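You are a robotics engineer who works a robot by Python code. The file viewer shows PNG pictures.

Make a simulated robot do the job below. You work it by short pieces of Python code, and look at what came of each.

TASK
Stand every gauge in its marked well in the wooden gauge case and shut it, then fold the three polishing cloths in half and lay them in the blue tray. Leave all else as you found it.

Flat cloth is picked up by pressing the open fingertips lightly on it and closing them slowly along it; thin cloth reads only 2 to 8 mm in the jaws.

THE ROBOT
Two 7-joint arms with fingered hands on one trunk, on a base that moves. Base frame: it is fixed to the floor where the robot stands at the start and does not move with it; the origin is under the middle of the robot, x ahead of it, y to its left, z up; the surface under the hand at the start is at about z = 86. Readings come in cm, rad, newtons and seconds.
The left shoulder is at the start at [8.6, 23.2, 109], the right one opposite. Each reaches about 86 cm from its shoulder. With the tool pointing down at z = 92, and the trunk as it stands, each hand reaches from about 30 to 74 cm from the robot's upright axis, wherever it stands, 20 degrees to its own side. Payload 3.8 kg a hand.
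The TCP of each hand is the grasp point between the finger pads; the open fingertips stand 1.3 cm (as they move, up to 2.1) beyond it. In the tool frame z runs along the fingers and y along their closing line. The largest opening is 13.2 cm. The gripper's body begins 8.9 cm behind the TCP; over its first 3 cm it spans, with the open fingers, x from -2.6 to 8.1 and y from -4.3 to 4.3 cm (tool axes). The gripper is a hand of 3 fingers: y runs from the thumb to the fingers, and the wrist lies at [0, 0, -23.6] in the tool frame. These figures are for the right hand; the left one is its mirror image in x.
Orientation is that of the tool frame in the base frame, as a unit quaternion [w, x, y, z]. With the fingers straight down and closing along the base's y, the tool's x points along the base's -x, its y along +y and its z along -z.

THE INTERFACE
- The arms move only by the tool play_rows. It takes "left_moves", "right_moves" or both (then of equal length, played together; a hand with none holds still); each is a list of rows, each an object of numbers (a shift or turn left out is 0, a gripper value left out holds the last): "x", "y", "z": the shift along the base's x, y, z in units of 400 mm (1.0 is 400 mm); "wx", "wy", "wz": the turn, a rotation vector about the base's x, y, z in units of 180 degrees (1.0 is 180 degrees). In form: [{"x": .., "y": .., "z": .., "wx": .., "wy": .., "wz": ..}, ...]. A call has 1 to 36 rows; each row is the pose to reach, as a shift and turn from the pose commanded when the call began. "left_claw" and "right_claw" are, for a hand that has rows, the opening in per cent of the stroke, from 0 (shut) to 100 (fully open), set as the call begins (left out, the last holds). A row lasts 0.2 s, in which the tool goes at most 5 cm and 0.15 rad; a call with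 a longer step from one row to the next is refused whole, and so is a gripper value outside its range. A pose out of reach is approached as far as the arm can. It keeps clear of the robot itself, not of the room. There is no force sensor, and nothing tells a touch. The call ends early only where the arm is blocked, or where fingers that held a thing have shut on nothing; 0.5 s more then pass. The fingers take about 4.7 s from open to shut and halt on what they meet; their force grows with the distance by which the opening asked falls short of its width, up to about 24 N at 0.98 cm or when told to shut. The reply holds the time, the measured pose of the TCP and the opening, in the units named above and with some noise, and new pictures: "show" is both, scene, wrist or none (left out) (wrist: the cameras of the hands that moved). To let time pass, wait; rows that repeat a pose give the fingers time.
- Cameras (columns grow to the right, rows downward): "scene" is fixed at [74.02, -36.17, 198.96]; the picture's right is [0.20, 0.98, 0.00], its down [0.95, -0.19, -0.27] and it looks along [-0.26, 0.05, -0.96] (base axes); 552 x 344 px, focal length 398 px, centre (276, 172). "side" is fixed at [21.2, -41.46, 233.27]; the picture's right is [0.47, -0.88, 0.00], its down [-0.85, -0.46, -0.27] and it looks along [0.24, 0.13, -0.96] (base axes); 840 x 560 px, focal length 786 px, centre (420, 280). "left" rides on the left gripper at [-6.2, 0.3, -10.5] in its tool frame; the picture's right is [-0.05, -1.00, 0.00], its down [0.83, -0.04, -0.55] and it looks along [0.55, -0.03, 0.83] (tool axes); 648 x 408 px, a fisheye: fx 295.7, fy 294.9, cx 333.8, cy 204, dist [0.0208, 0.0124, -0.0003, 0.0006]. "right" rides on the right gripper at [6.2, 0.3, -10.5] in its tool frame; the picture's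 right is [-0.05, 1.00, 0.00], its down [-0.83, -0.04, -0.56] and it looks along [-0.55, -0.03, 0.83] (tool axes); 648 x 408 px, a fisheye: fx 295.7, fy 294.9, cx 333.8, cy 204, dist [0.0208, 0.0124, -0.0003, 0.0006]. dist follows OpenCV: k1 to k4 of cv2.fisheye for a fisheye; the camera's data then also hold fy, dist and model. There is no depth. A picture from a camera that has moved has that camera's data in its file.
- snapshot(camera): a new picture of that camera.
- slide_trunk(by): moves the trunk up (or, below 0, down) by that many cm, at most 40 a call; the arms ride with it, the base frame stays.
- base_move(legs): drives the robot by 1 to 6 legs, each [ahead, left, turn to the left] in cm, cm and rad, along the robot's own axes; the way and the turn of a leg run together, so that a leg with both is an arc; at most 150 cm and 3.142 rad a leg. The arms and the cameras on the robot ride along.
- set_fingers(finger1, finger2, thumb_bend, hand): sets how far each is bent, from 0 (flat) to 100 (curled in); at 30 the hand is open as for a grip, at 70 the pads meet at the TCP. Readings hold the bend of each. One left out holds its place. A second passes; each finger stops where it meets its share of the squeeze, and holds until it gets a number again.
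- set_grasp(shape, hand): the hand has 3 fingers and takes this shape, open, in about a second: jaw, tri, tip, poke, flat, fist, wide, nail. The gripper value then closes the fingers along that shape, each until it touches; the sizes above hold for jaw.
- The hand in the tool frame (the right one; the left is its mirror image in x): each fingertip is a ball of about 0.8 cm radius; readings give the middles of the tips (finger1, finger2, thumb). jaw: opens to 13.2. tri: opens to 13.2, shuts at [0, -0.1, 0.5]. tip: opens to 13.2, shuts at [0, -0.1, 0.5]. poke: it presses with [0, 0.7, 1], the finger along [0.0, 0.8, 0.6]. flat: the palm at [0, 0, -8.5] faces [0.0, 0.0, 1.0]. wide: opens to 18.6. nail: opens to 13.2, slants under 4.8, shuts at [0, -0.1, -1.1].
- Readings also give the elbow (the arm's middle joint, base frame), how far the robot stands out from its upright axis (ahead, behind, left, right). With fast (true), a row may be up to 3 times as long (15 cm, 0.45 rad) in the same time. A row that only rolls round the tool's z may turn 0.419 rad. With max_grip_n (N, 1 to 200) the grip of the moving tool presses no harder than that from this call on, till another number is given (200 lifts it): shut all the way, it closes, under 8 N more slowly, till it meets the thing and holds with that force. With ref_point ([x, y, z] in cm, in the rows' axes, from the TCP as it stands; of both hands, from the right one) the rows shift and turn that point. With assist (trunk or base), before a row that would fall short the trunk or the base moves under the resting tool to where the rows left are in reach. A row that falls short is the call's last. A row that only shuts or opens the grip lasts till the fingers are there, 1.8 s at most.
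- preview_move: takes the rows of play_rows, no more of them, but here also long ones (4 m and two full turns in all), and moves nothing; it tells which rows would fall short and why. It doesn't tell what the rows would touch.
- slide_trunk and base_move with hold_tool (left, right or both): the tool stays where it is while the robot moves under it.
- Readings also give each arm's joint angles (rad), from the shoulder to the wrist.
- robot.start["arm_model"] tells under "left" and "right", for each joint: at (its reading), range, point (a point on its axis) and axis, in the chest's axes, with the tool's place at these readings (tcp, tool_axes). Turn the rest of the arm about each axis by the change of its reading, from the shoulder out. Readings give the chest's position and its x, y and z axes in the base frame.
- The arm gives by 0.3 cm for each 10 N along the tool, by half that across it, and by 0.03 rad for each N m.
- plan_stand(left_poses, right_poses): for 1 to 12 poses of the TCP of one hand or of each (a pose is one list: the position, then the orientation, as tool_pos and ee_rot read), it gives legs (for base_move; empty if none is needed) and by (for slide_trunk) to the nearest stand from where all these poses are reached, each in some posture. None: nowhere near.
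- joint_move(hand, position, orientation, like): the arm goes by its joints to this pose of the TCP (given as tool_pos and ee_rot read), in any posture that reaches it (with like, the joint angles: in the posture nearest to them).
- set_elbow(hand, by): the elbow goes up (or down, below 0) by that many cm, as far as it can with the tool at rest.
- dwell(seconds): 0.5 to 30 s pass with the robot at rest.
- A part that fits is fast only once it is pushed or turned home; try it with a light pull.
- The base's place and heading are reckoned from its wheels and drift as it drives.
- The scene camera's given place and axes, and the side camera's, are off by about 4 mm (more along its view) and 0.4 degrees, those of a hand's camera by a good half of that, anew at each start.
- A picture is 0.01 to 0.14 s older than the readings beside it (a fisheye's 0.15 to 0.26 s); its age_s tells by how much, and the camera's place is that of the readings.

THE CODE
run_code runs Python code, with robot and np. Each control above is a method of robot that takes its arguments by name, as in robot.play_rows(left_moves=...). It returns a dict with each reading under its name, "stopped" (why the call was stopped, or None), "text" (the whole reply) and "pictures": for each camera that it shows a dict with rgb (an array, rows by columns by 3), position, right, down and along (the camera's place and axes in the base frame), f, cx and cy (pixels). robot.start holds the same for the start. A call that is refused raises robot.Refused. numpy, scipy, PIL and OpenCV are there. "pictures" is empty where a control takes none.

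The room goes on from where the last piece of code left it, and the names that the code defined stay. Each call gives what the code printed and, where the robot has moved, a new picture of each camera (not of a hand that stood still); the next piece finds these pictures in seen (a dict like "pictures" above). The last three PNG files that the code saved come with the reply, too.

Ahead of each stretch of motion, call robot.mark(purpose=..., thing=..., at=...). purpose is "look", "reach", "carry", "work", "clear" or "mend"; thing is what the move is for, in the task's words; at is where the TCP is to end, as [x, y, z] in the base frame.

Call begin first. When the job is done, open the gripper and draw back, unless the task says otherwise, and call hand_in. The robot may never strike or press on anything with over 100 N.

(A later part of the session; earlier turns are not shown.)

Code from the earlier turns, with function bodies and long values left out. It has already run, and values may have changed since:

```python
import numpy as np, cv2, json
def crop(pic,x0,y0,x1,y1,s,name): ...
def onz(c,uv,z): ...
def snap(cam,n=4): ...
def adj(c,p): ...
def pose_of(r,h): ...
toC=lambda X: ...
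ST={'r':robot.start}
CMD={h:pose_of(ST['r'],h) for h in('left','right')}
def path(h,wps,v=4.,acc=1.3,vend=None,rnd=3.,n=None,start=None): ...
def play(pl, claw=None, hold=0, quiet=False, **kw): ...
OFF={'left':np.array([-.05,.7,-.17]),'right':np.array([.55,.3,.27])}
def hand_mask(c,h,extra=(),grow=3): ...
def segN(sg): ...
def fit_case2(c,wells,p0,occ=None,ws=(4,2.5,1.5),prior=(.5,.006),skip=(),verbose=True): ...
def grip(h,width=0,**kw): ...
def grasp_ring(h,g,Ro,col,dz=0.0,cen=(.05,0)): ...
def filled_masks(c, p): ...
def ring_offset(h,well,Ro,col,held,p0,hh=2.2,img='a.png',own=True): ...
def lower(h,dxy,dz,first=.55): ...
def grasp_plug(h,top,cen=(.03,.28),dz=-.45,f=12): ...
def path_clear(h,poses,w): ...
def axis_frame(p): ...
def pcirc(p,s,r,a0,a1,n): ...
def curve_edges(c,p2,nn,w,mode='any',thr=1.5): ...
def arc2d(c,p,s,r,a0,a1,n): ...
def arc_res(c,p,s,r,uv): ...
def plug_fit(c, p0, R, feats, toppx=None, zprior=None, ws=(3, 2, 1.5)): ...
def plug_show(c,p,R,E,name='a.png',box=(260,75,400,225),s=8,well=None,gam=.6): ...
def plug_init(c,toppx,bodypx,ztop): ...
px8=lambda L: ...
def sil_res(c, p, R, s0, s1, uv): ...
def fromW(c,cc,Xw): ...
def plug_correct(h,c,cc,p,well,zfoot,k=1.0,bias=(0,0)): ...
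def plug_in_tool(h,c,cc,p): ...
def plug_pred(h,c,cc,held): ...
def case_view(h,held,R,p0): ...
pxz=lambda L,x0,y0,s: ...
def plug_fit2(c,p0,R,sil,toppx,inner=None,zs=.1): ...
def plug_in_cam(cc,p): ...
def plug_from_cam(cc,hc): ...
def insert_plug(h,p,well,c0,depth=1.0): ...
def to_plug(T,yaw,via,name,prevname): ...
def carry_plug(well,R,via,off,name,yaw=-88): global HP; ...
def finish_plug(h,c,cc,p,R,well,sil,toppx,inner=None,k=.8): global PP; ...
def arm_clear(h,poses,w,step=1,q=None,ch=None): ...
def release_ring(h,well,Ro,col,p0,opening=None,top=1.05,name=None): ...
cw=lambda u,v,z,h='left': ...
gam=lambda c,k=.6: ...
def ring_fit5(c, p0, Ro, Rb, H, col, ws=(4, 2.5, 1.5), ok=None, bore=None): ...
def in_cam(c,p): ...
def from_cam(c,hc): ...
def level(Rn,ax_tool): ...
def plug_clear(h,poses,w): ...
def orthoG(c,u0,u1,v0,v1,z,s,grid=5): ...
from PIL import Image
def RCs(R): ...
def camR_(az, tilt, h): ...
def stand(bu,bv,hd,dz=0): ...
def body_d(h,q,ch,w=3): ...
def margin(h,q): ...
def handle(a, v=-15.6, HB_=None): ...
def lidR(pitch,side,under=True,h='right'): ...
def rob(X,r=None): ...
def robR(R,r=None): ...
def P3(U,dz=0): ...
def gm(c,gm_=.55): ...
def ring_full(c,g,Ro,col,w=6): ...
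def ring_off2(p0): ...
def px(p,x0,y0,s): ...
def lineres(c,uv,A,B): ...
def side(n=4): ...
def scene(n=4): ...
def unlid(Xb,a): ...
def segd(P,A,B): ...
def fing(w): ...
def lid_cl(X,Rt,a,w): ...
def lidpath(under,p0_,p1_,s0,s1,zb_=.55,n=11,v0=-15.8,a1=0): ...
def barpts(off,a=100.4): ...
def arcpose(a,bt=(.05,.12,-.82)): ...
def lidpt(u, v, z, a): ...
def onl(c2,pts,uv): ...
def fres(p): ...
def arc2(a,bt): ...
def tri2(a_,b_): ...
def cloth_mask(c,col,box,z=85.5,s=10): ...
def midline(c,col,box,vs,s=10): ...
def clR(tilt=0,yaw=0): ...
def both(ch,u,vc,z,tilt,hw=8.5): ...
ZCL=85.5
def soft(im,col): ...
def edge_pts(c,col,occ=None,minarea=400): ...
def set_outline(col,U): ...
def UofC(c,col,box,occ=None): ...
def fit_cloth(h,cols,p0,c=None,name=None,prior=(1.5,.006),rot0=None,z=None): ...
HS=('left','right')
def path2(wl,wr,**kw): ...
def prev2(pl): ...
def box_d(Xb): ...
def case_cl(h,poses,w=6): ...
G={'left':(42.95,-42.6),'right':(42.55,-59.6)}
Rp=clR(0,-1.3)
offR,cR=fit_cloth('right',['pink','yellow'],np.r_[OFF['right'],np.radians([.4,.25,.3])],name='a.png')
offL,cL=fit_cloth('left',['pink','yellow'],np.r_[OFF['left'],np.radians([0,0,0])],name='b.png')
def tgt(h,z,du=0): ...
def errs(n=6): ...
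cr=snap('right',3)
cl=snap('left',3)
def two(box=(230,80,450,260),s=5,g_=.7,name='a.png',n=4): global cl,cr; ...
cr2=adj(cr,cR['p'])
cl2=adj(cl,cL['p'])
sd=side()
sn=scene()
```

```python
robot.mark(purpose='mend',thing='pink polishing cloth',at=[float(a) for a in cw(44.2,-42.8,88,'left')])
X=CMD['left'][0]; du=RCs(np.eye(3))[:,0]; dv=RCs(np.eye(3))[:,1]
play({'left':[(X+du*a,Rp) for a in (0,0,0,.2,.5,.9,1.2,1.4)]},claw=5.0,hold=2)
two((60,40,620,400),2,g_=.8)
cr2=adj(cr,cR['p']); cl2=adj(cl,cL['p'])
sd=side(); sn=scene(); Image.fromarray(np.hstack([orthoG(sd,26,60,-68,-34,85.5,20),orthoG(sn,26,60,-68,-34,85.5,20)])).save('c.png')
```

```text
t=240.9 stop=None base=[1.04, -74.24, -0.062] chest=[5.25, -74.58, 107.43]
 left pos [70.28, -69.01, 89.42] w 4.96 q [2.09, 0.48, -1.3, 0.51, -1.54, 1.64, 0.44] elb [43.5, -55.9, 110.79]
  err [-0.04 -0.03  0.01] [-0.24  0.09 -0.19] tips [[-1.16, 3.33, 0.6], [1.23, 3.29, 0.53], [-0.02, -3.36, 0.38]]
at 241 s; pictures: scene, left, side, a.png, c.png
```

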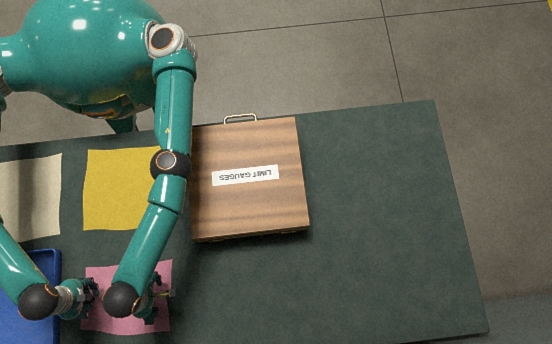

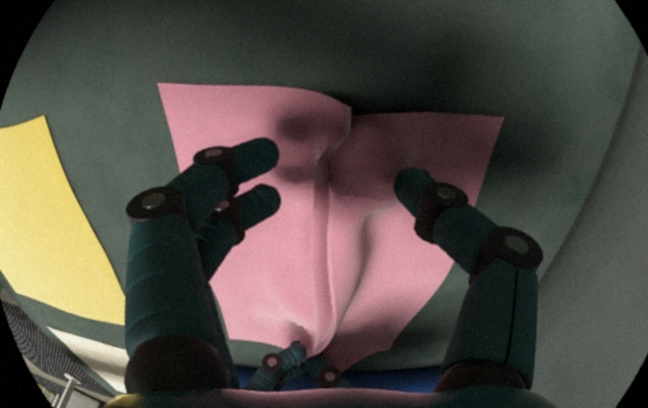

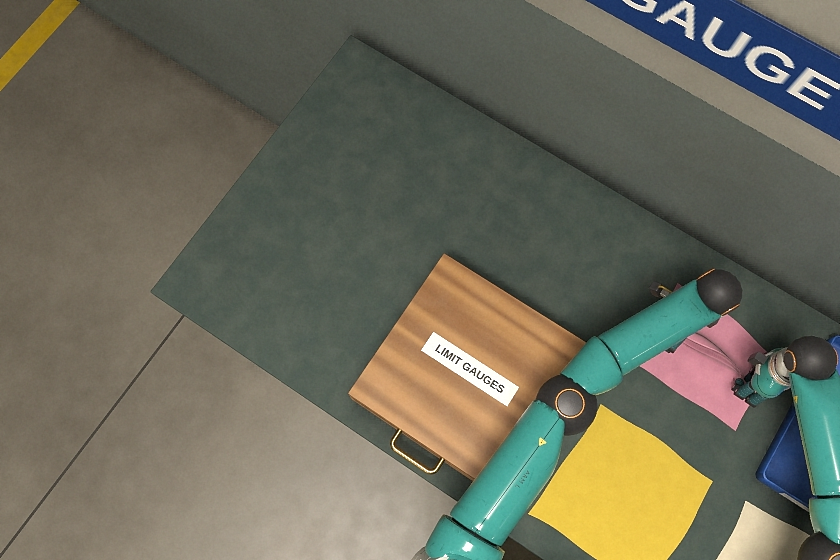

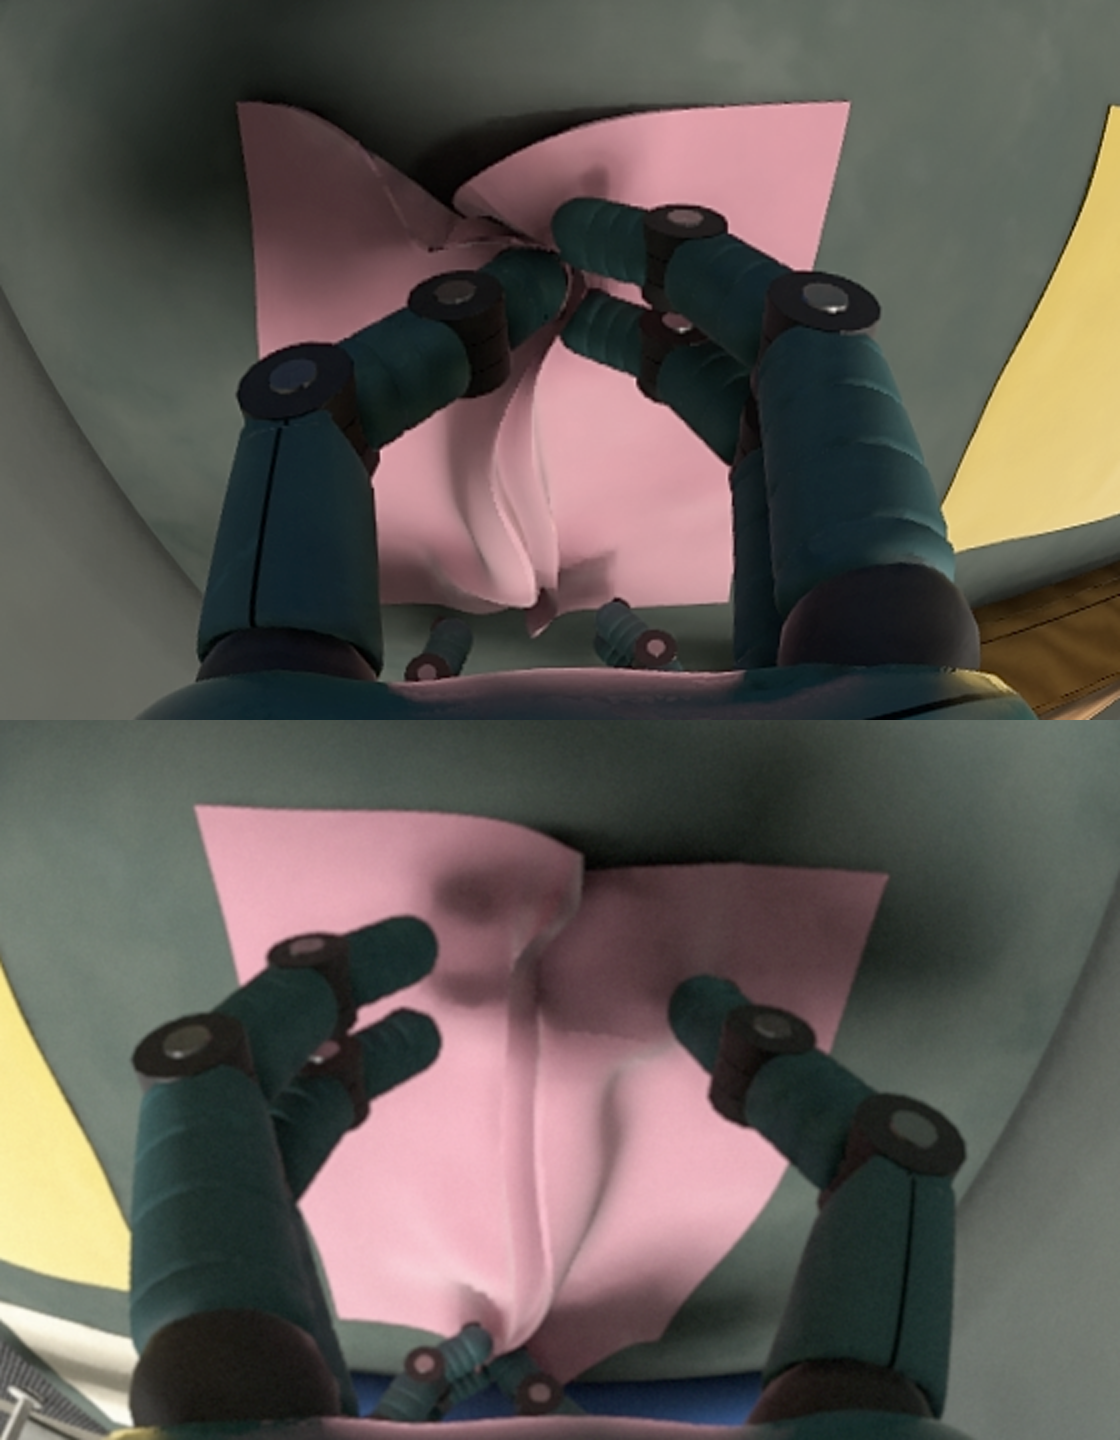

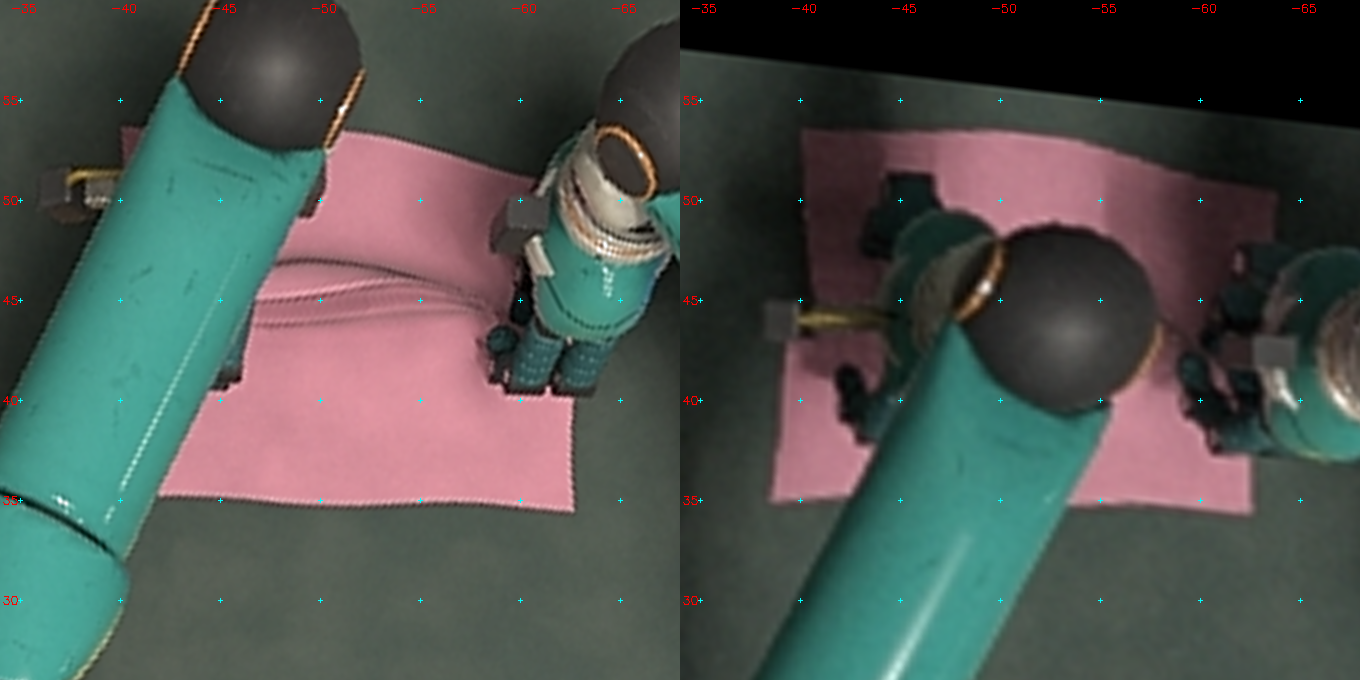

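```python
X=CMD['left'][0].copy(); Xd=X.copy(); Xd[2]=86.97
play({'left':[(np.r_[X[:2],z],Rp) for z in (88.6,87.7,87.2,86.97)]})
play({'left':[(Xd-du*a,Rp) for a in np.linspace(.13,1.3,10)]},claw=10.3,hold=2)
two((60,40,620,400),2,g_=.8)
sd=side(); sn=scene(); Image.fromarray(np.hstack([orthoG(sd,26,60,-68,-34,85.5,20),orthoG(sn,26,60,-68,-34,85.5,20)])).save('c.png')
```

```text
t=242.0 stop=None base=[1.04, -74.24, -0.062] chest=[5.22, -74.58, 107.44]
 left pos [70.28, -68.99, 87.14] w 4.98 q [2.05, 0.48, -1.3, 0.53, -1.55, 1.61, 0.46] elb [43.61, -55.51, 109.6]
  err [-0.04 -0.01  0.17] [-0.08  0.09 -0.19] tips [[-1.16, 3.33, 0.6], [1.23, 3.29, 0.53], [-0.02, -3.36, 0.38]]
t=244.9 stop=None base=[1.05, -74.24, -0.062] chest=[5.25, -74.59, 107.43]
 left pos [69.09, -68.86, 87.13] w 10.00 q [2.03, 0.56, -1.3, 0.7, -1.55, 1.61, 0.55] elb [43.89, -53.01, 109.6]
  err [0.07 0.01 0.16] [-0.07  0.25 -0.19] tips [[-1.22, 5.75, 0.58], [1.21, 6.24, 0.52], [-0.02, -5.98, 0.44]]
at 245 s; pictures: scene, left, side, a.png, c.png
```

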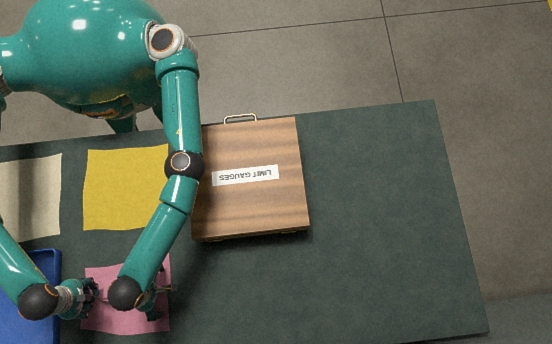

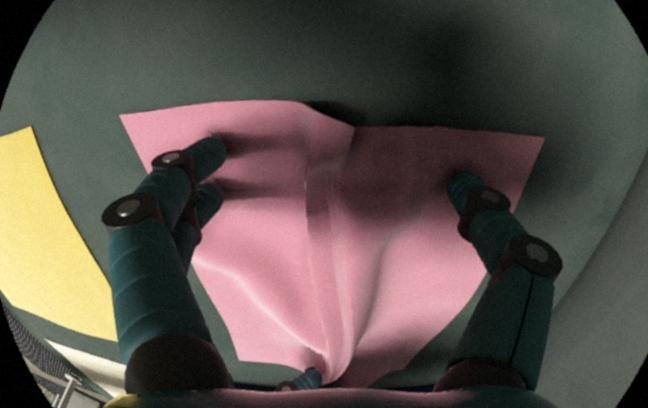

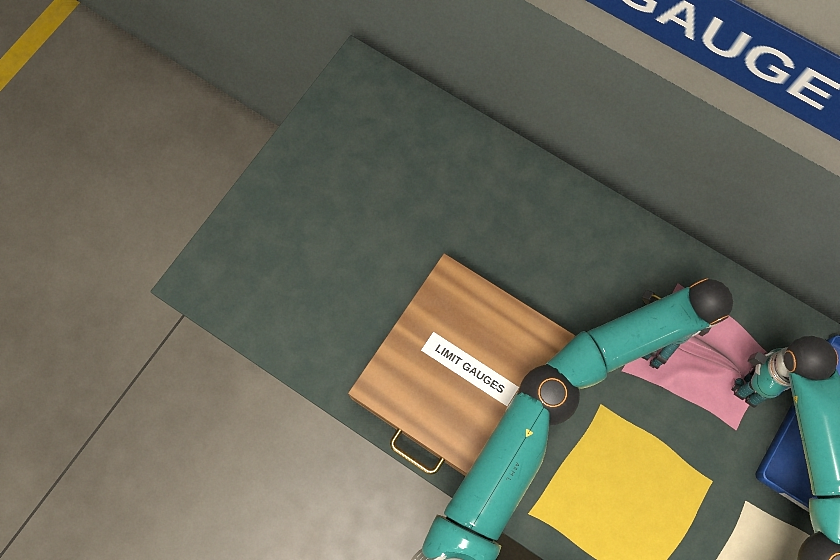

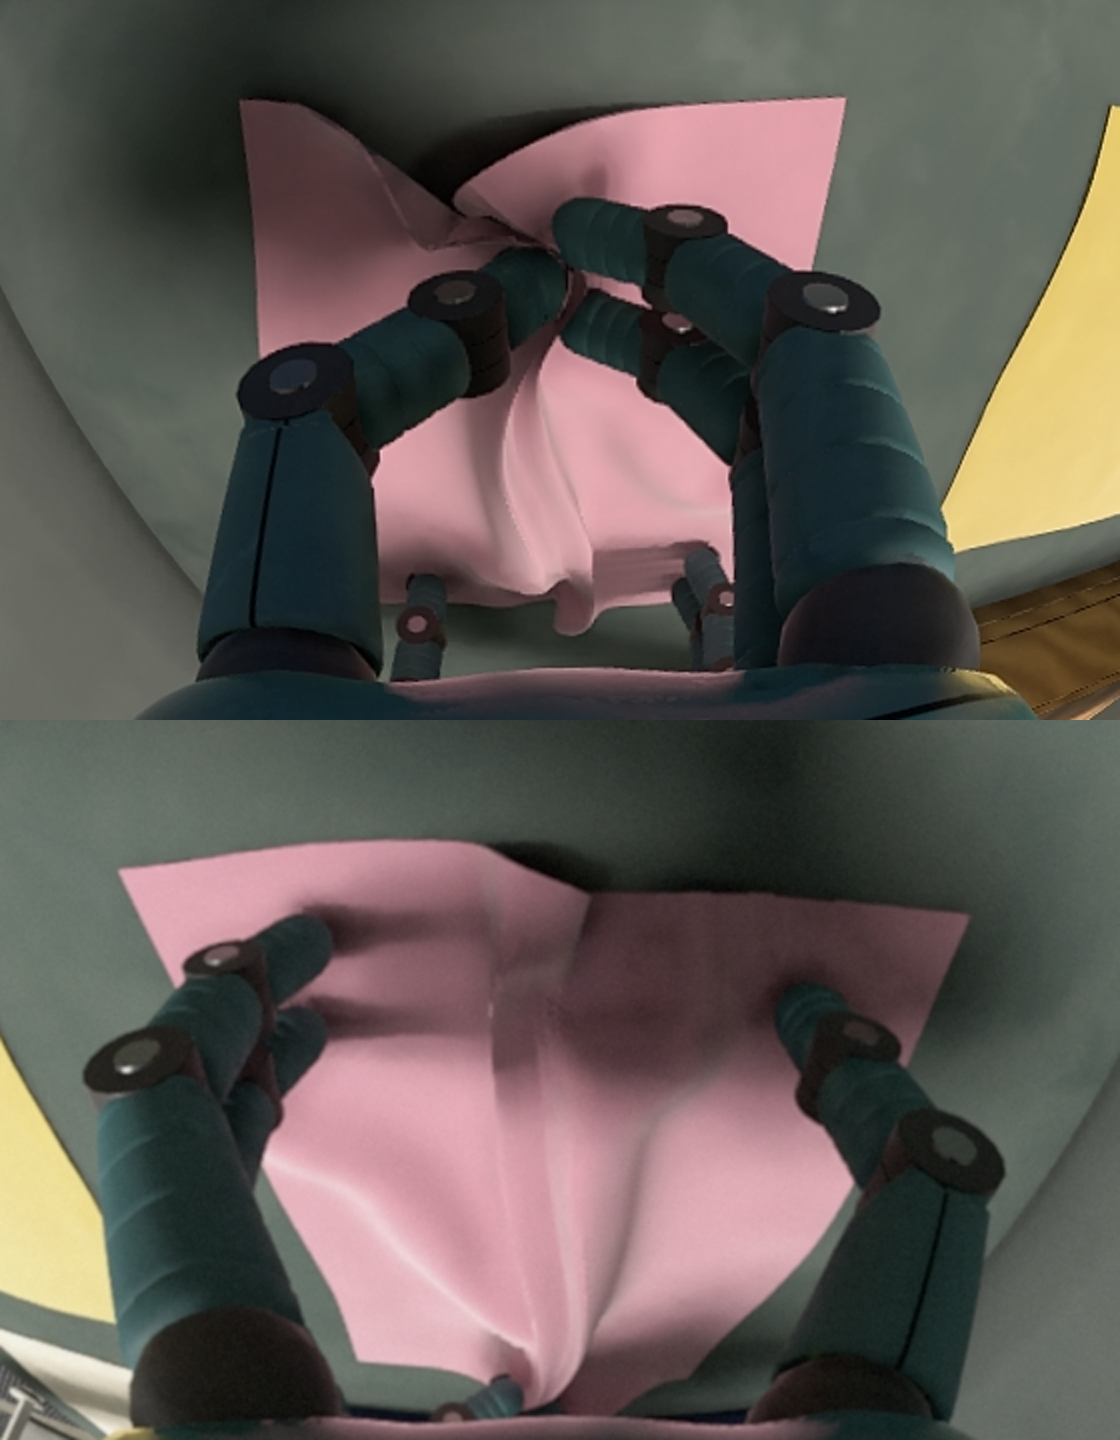

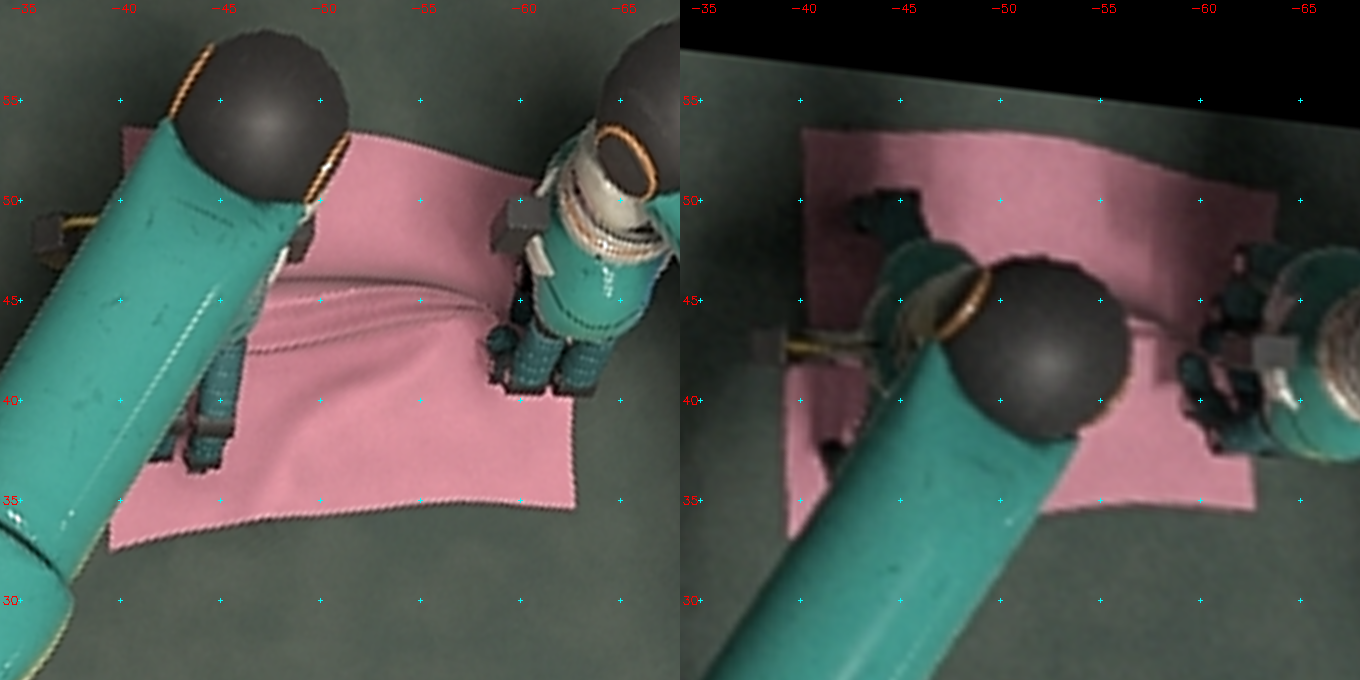

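```python
cl2=adj(cl,cL['p']); U=UofC(cl2,'pink',(28,58,-66,-36),hand_mask(cl,'left',grow=5)[1])
k=abs(U[:,1]+42.7)<1.2; print(np.round(U[k&(U[:,0]<36)].mean(0),2),np.round(U[k&(U[:,0]>50)].mean(0),2))
RpL=clR(-2,-1.3); G['left']=(43.15,-42.8)
X=CMD['left'][0].copy()
play({'left':[(X+[0,0,.6],Rp),(X+[0,0,1.1],Rp)]},quiet=True)
Xt=tgt('left',87); Xt[2]=88.0
play({'left':path('left',[(Xt,RpL)],n=11)+[(np.r_[Xt[:2],z],RpL) for z in (87.8,87.4,87.05,86.86)]},claw=3.0,hold=1)
two((210,80,470,240),4,name='b.png'); two((250,290,430,400),6,name='a.png')
```

```text
[ 33.04 -41.65] [ 53.5  -42.66]
t=249.8 stop=None base=[1.04, -74.24, -0.062] chest=[5.2, -74.58, 107.44]
 left pos [69.13, -69.09, 87.1] w 2.99 q [2.04, 0.5, -1.3, 0.6, -1.54, 1.64, 0.49] elb [43.71, -54.7, 109.59]
  err [ 0.02 -0.02  0.24] [-0.05 -0.29 -0.19] tips [[-1.18, 2.3, 0.47], [1.12, 2.25, 0.46], [0.02, -2.36, 0.39]]
at 250 s; pictures: scene, left, side, b.png, a.png
```

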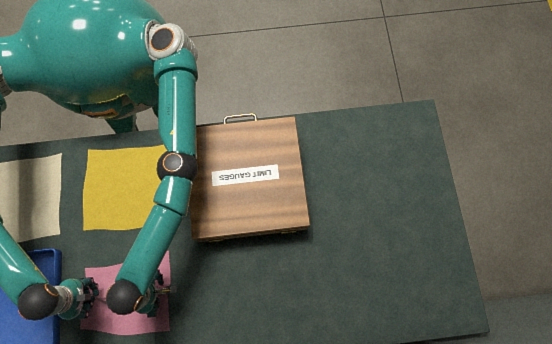

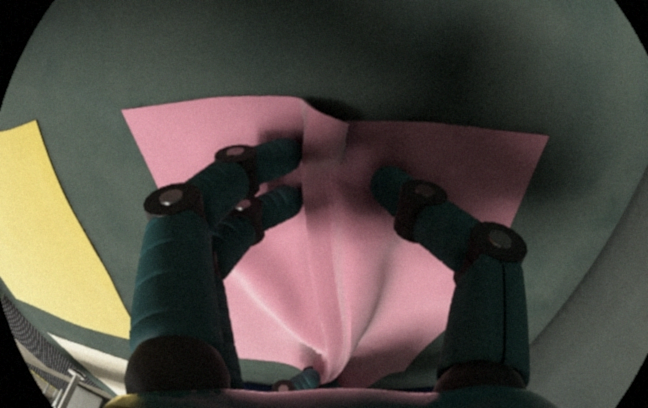

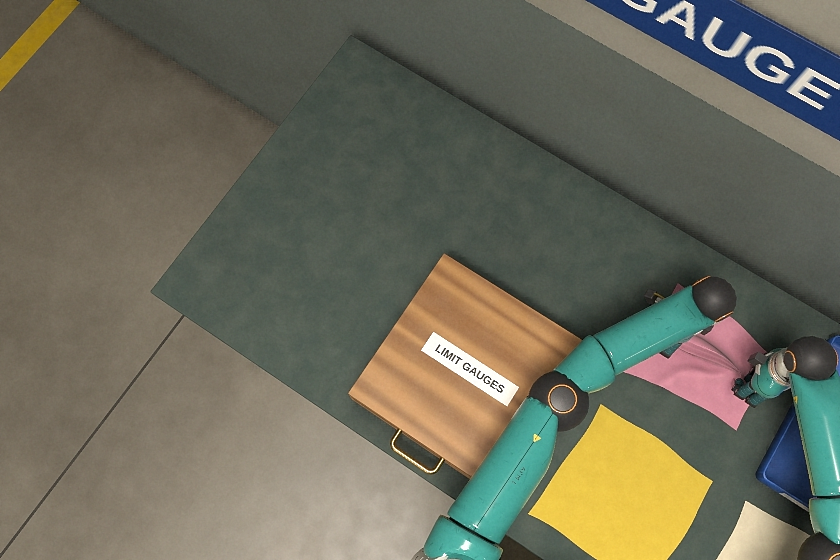

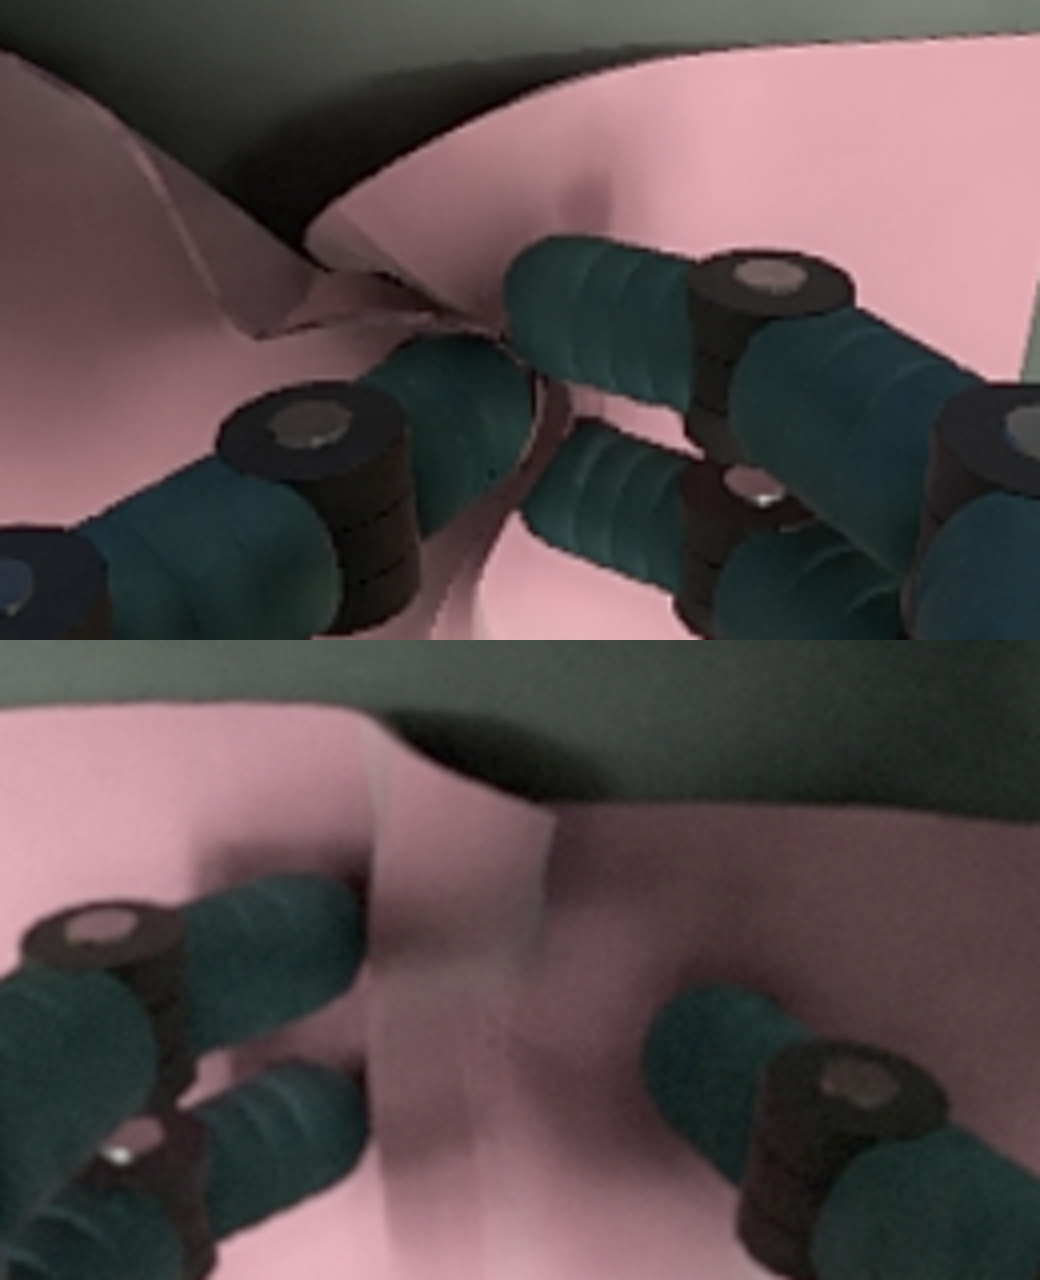

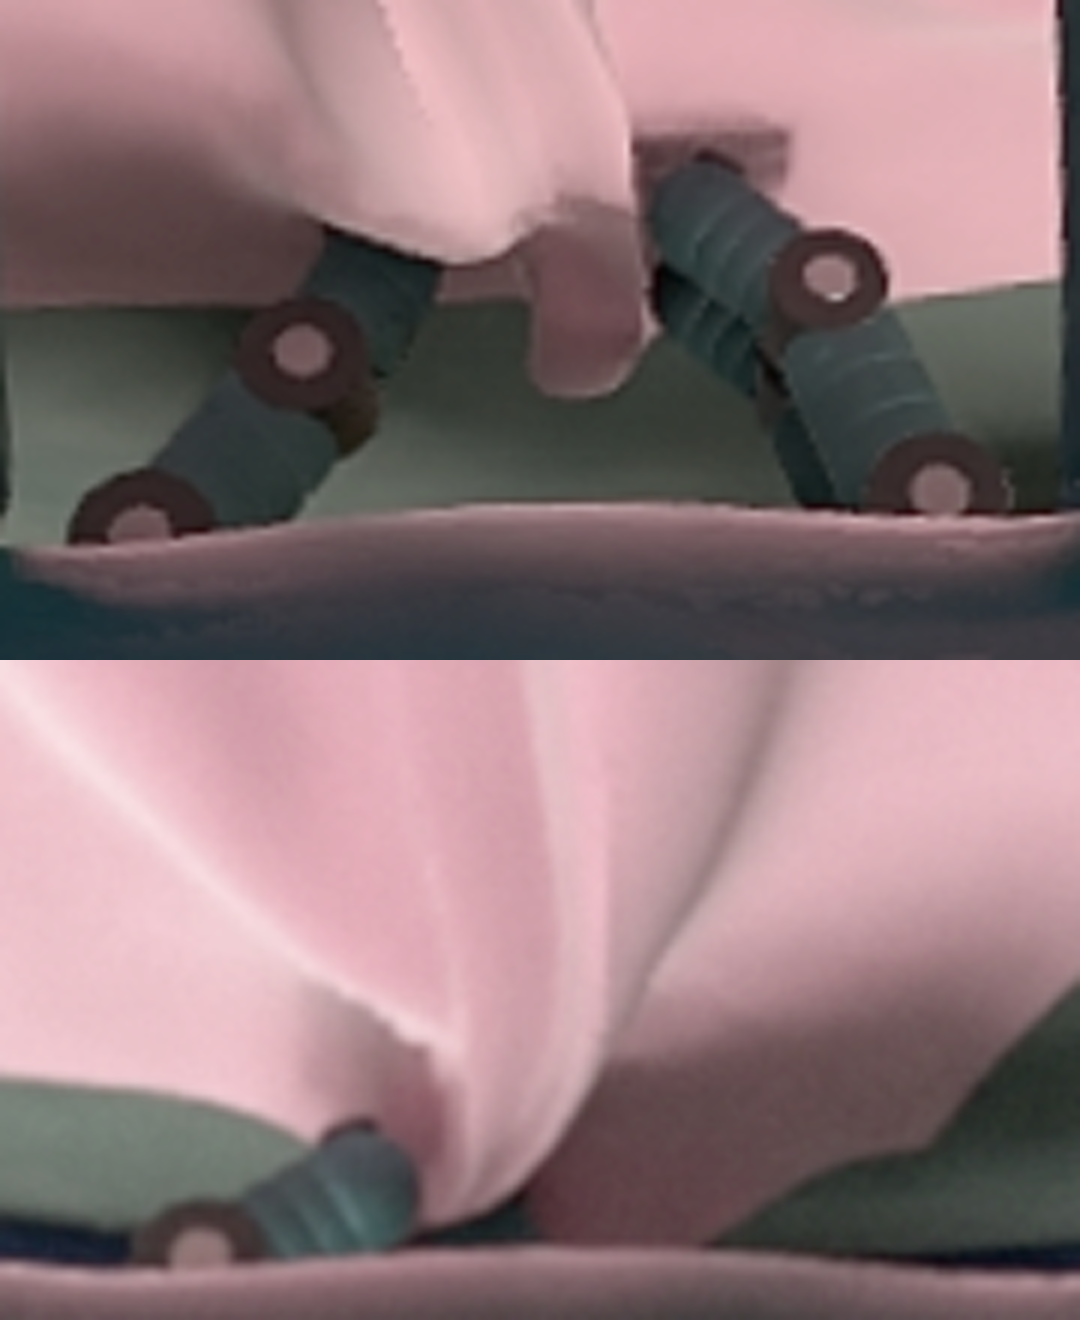

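```python
RpL=clR(-1.3,-1.3); t0=ST['r']['time']
r=play({'left':[(CMD['left'][0],RpL)]},claw=0,hold=7,max_grip_n=6); print(r['left_bend'])
two((210,80,470,240),4,name='b.png'); two((250,290,430,400),6,name='a.png')
cl2=adj(cl,cL['p']); U=UofC(cl2,'pink',(28,58,-66,-36),hand_mask(cl,'left',grow=5)[1])
k=abs(U[:,1]+41.7)<1.2; print(np.round(U[k&(U[:,0]<38)].mean(0),2),np.round(U[k&(U[:,0]>49)].mean(0),2))
```

```text
t=251.9 stop=None base=[1.05, -74.24, -0.062] chest=[5.24, -74.58, 107.43]
 left pos [69.18, -69.1, 87.14] w 0.24 q [2.04, 0.53, -1.3, 0.65, -1.54, 1.62, 0.52] elb [43.8, -53.99, 109.58]
  err [ 0.07 -0.03  0.28] [-0.01 -0.41 -0.19] tips [[-1.21, 1.94, 0.52], [1.23, 0.89, 0.46], [0.0, -0.59, 0.39]]
[64.0, 70.0, 70.0]
[ 33.36 -41.7 ] [ 52.89 -41.69]
at 252 s; pictures: scene, left, side, b.png, a.png
```

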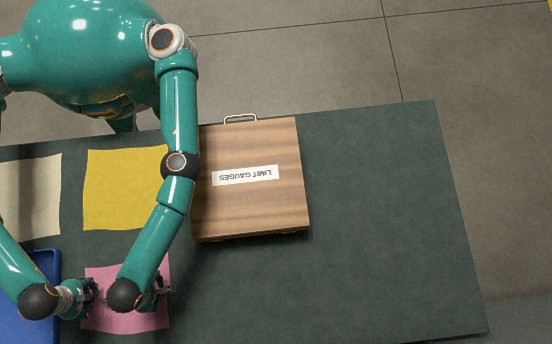

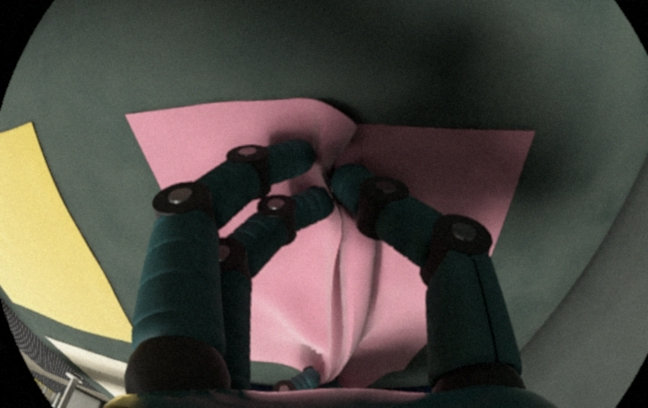

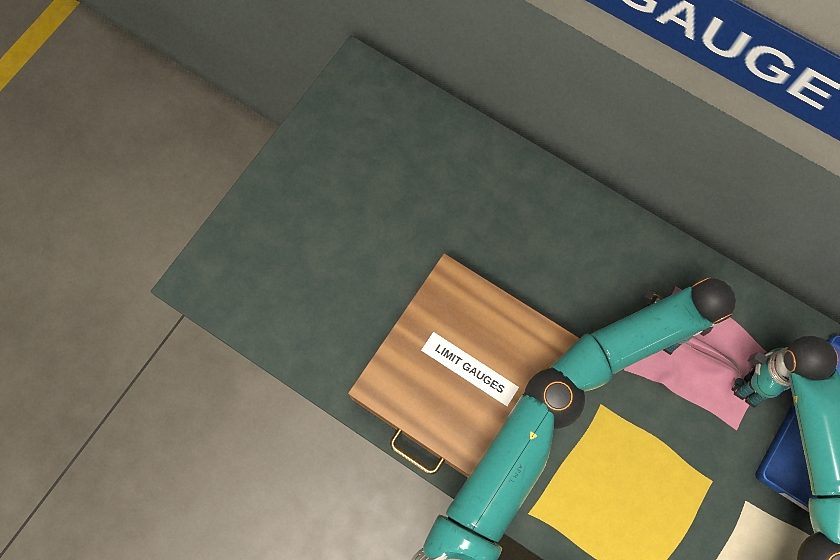

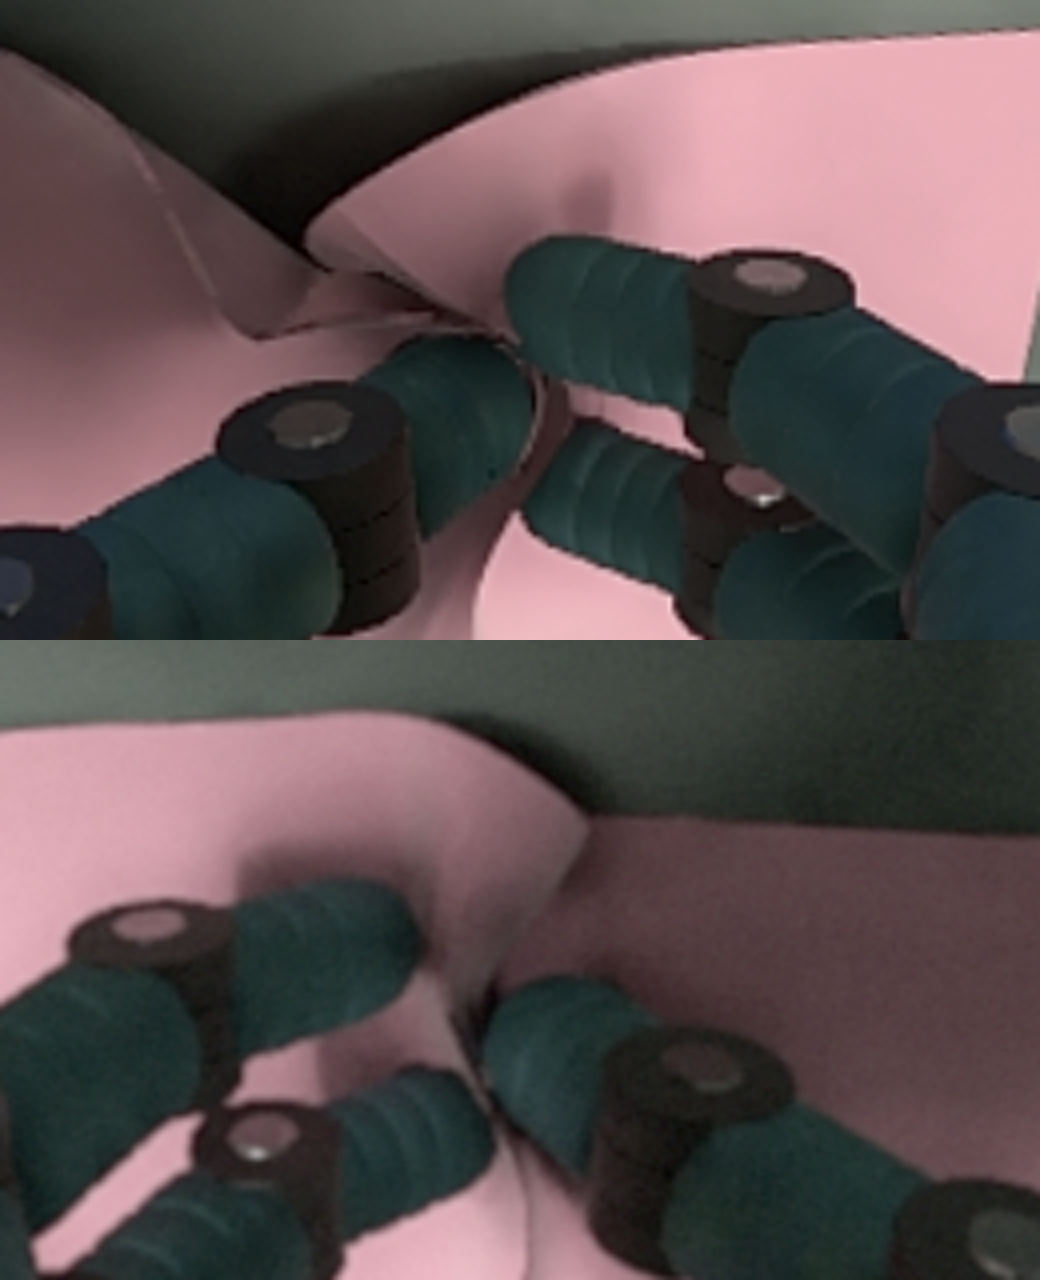

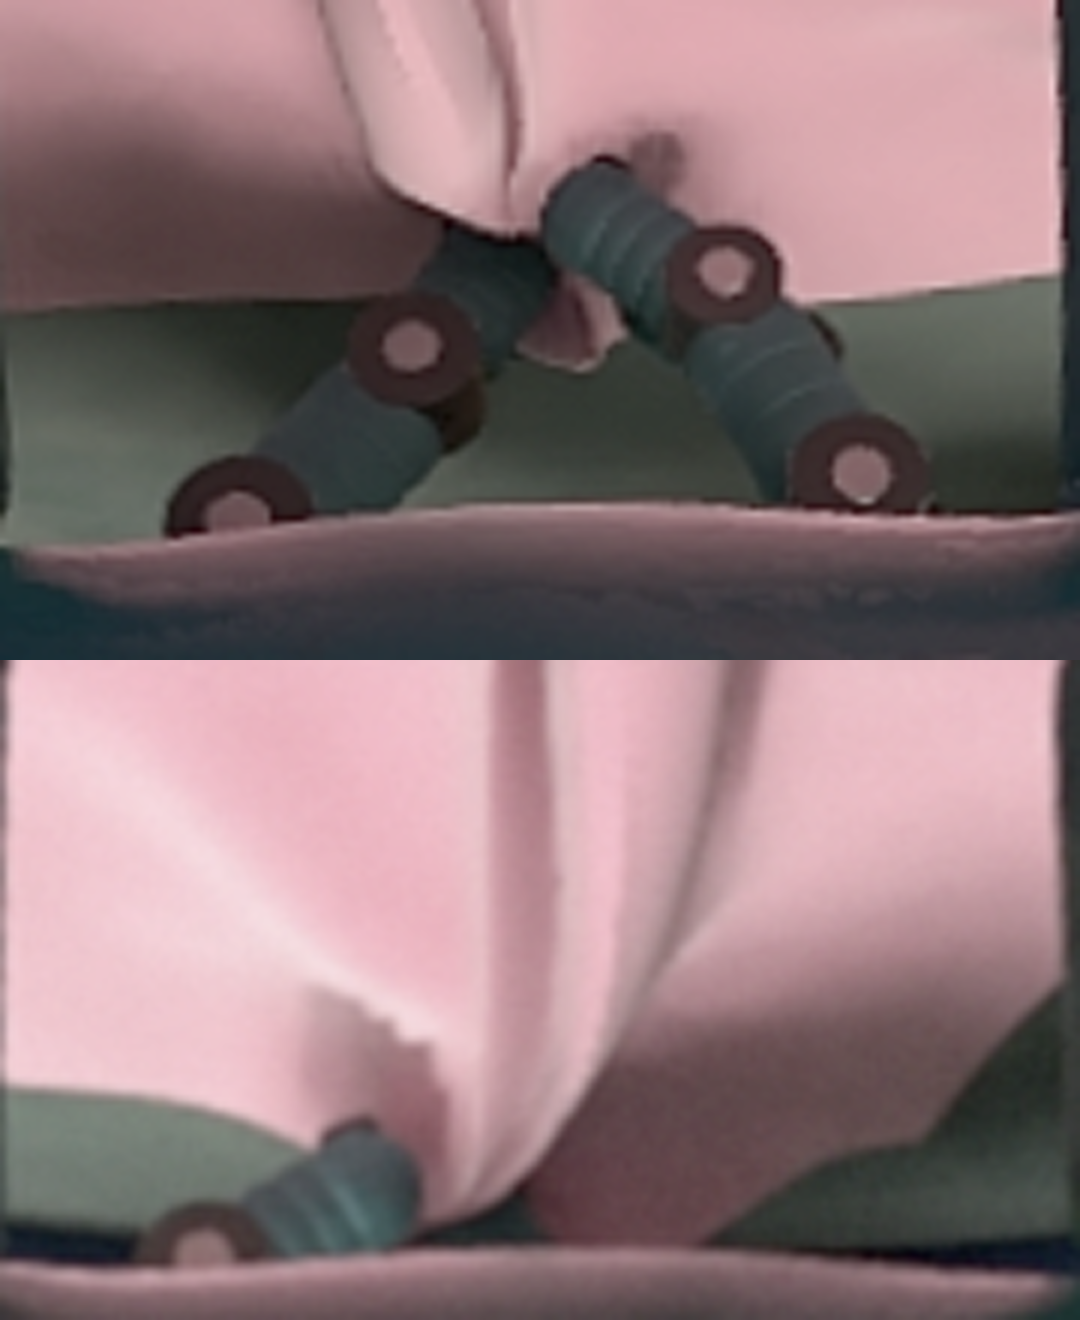

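```python
r=play({'left':[(CMD['left'][0]+[0,0,.1],RpL)]},claw=0,hold=3,max_grip_n=13); print(r['left_bend'])
two((210,80,470,240),4,name='b.png')
X=CMD['left'][0].copy()
play({'left':[(X+[0,0,z],RpL) for z in (.4,1.,1.8,2.5)]},hold=1)
two((60,40,620,400),2,g_=.8)
sd=side(); sn=scene(); Image.fromarray(np.hstack([orthoG(sd,26,60,-68,-34,85.5,20),orthoG(sn,26,60,-68,-34,85.5,20)])).save('c.png')
```

```text
t=252.9 stop=None base=[1.04, -74.24, -0.062] chest=[5.22, -74.58, 107.43]
 left pos [69.08, -69.11, 87.09] w 0.13 q [2.04, 0.53, -1.3, 0.65, -1.54, 1.62, 0.52] elb [43.81, -53.9, 109.6]
  err [-0.03 -0.04  0.13] [-0.08 -0.16 -0.19] tips [[-1.19, 1.38, 0.43], [1.23, 0.89, 0.46], [-0.02, -0.45, 0.48]]
[67.0, 70.0, 70.0]
t=254.1 stop=None base=[1.04, -74.24, -0.062] chest=[5.25, -74.59, 107.43]
 left pos [69.08, -69.02, 89.45] w 0.06 q [2.07, 0.53, -1.29, 0.63, -1.53, 1.66, 0.51] elb [43.7, -54.21, 110.79]
  err [-0.03  0.05 -0.01] [-0.16 -0.07 -0.03] tips [[-1.26, 1.3, 0.3], [1.23, 0.89, 0.46], [0.02, -0.47, 0.43]]
at 254 s; pictures: scene, left, side, b.png, a.png, c.png
```

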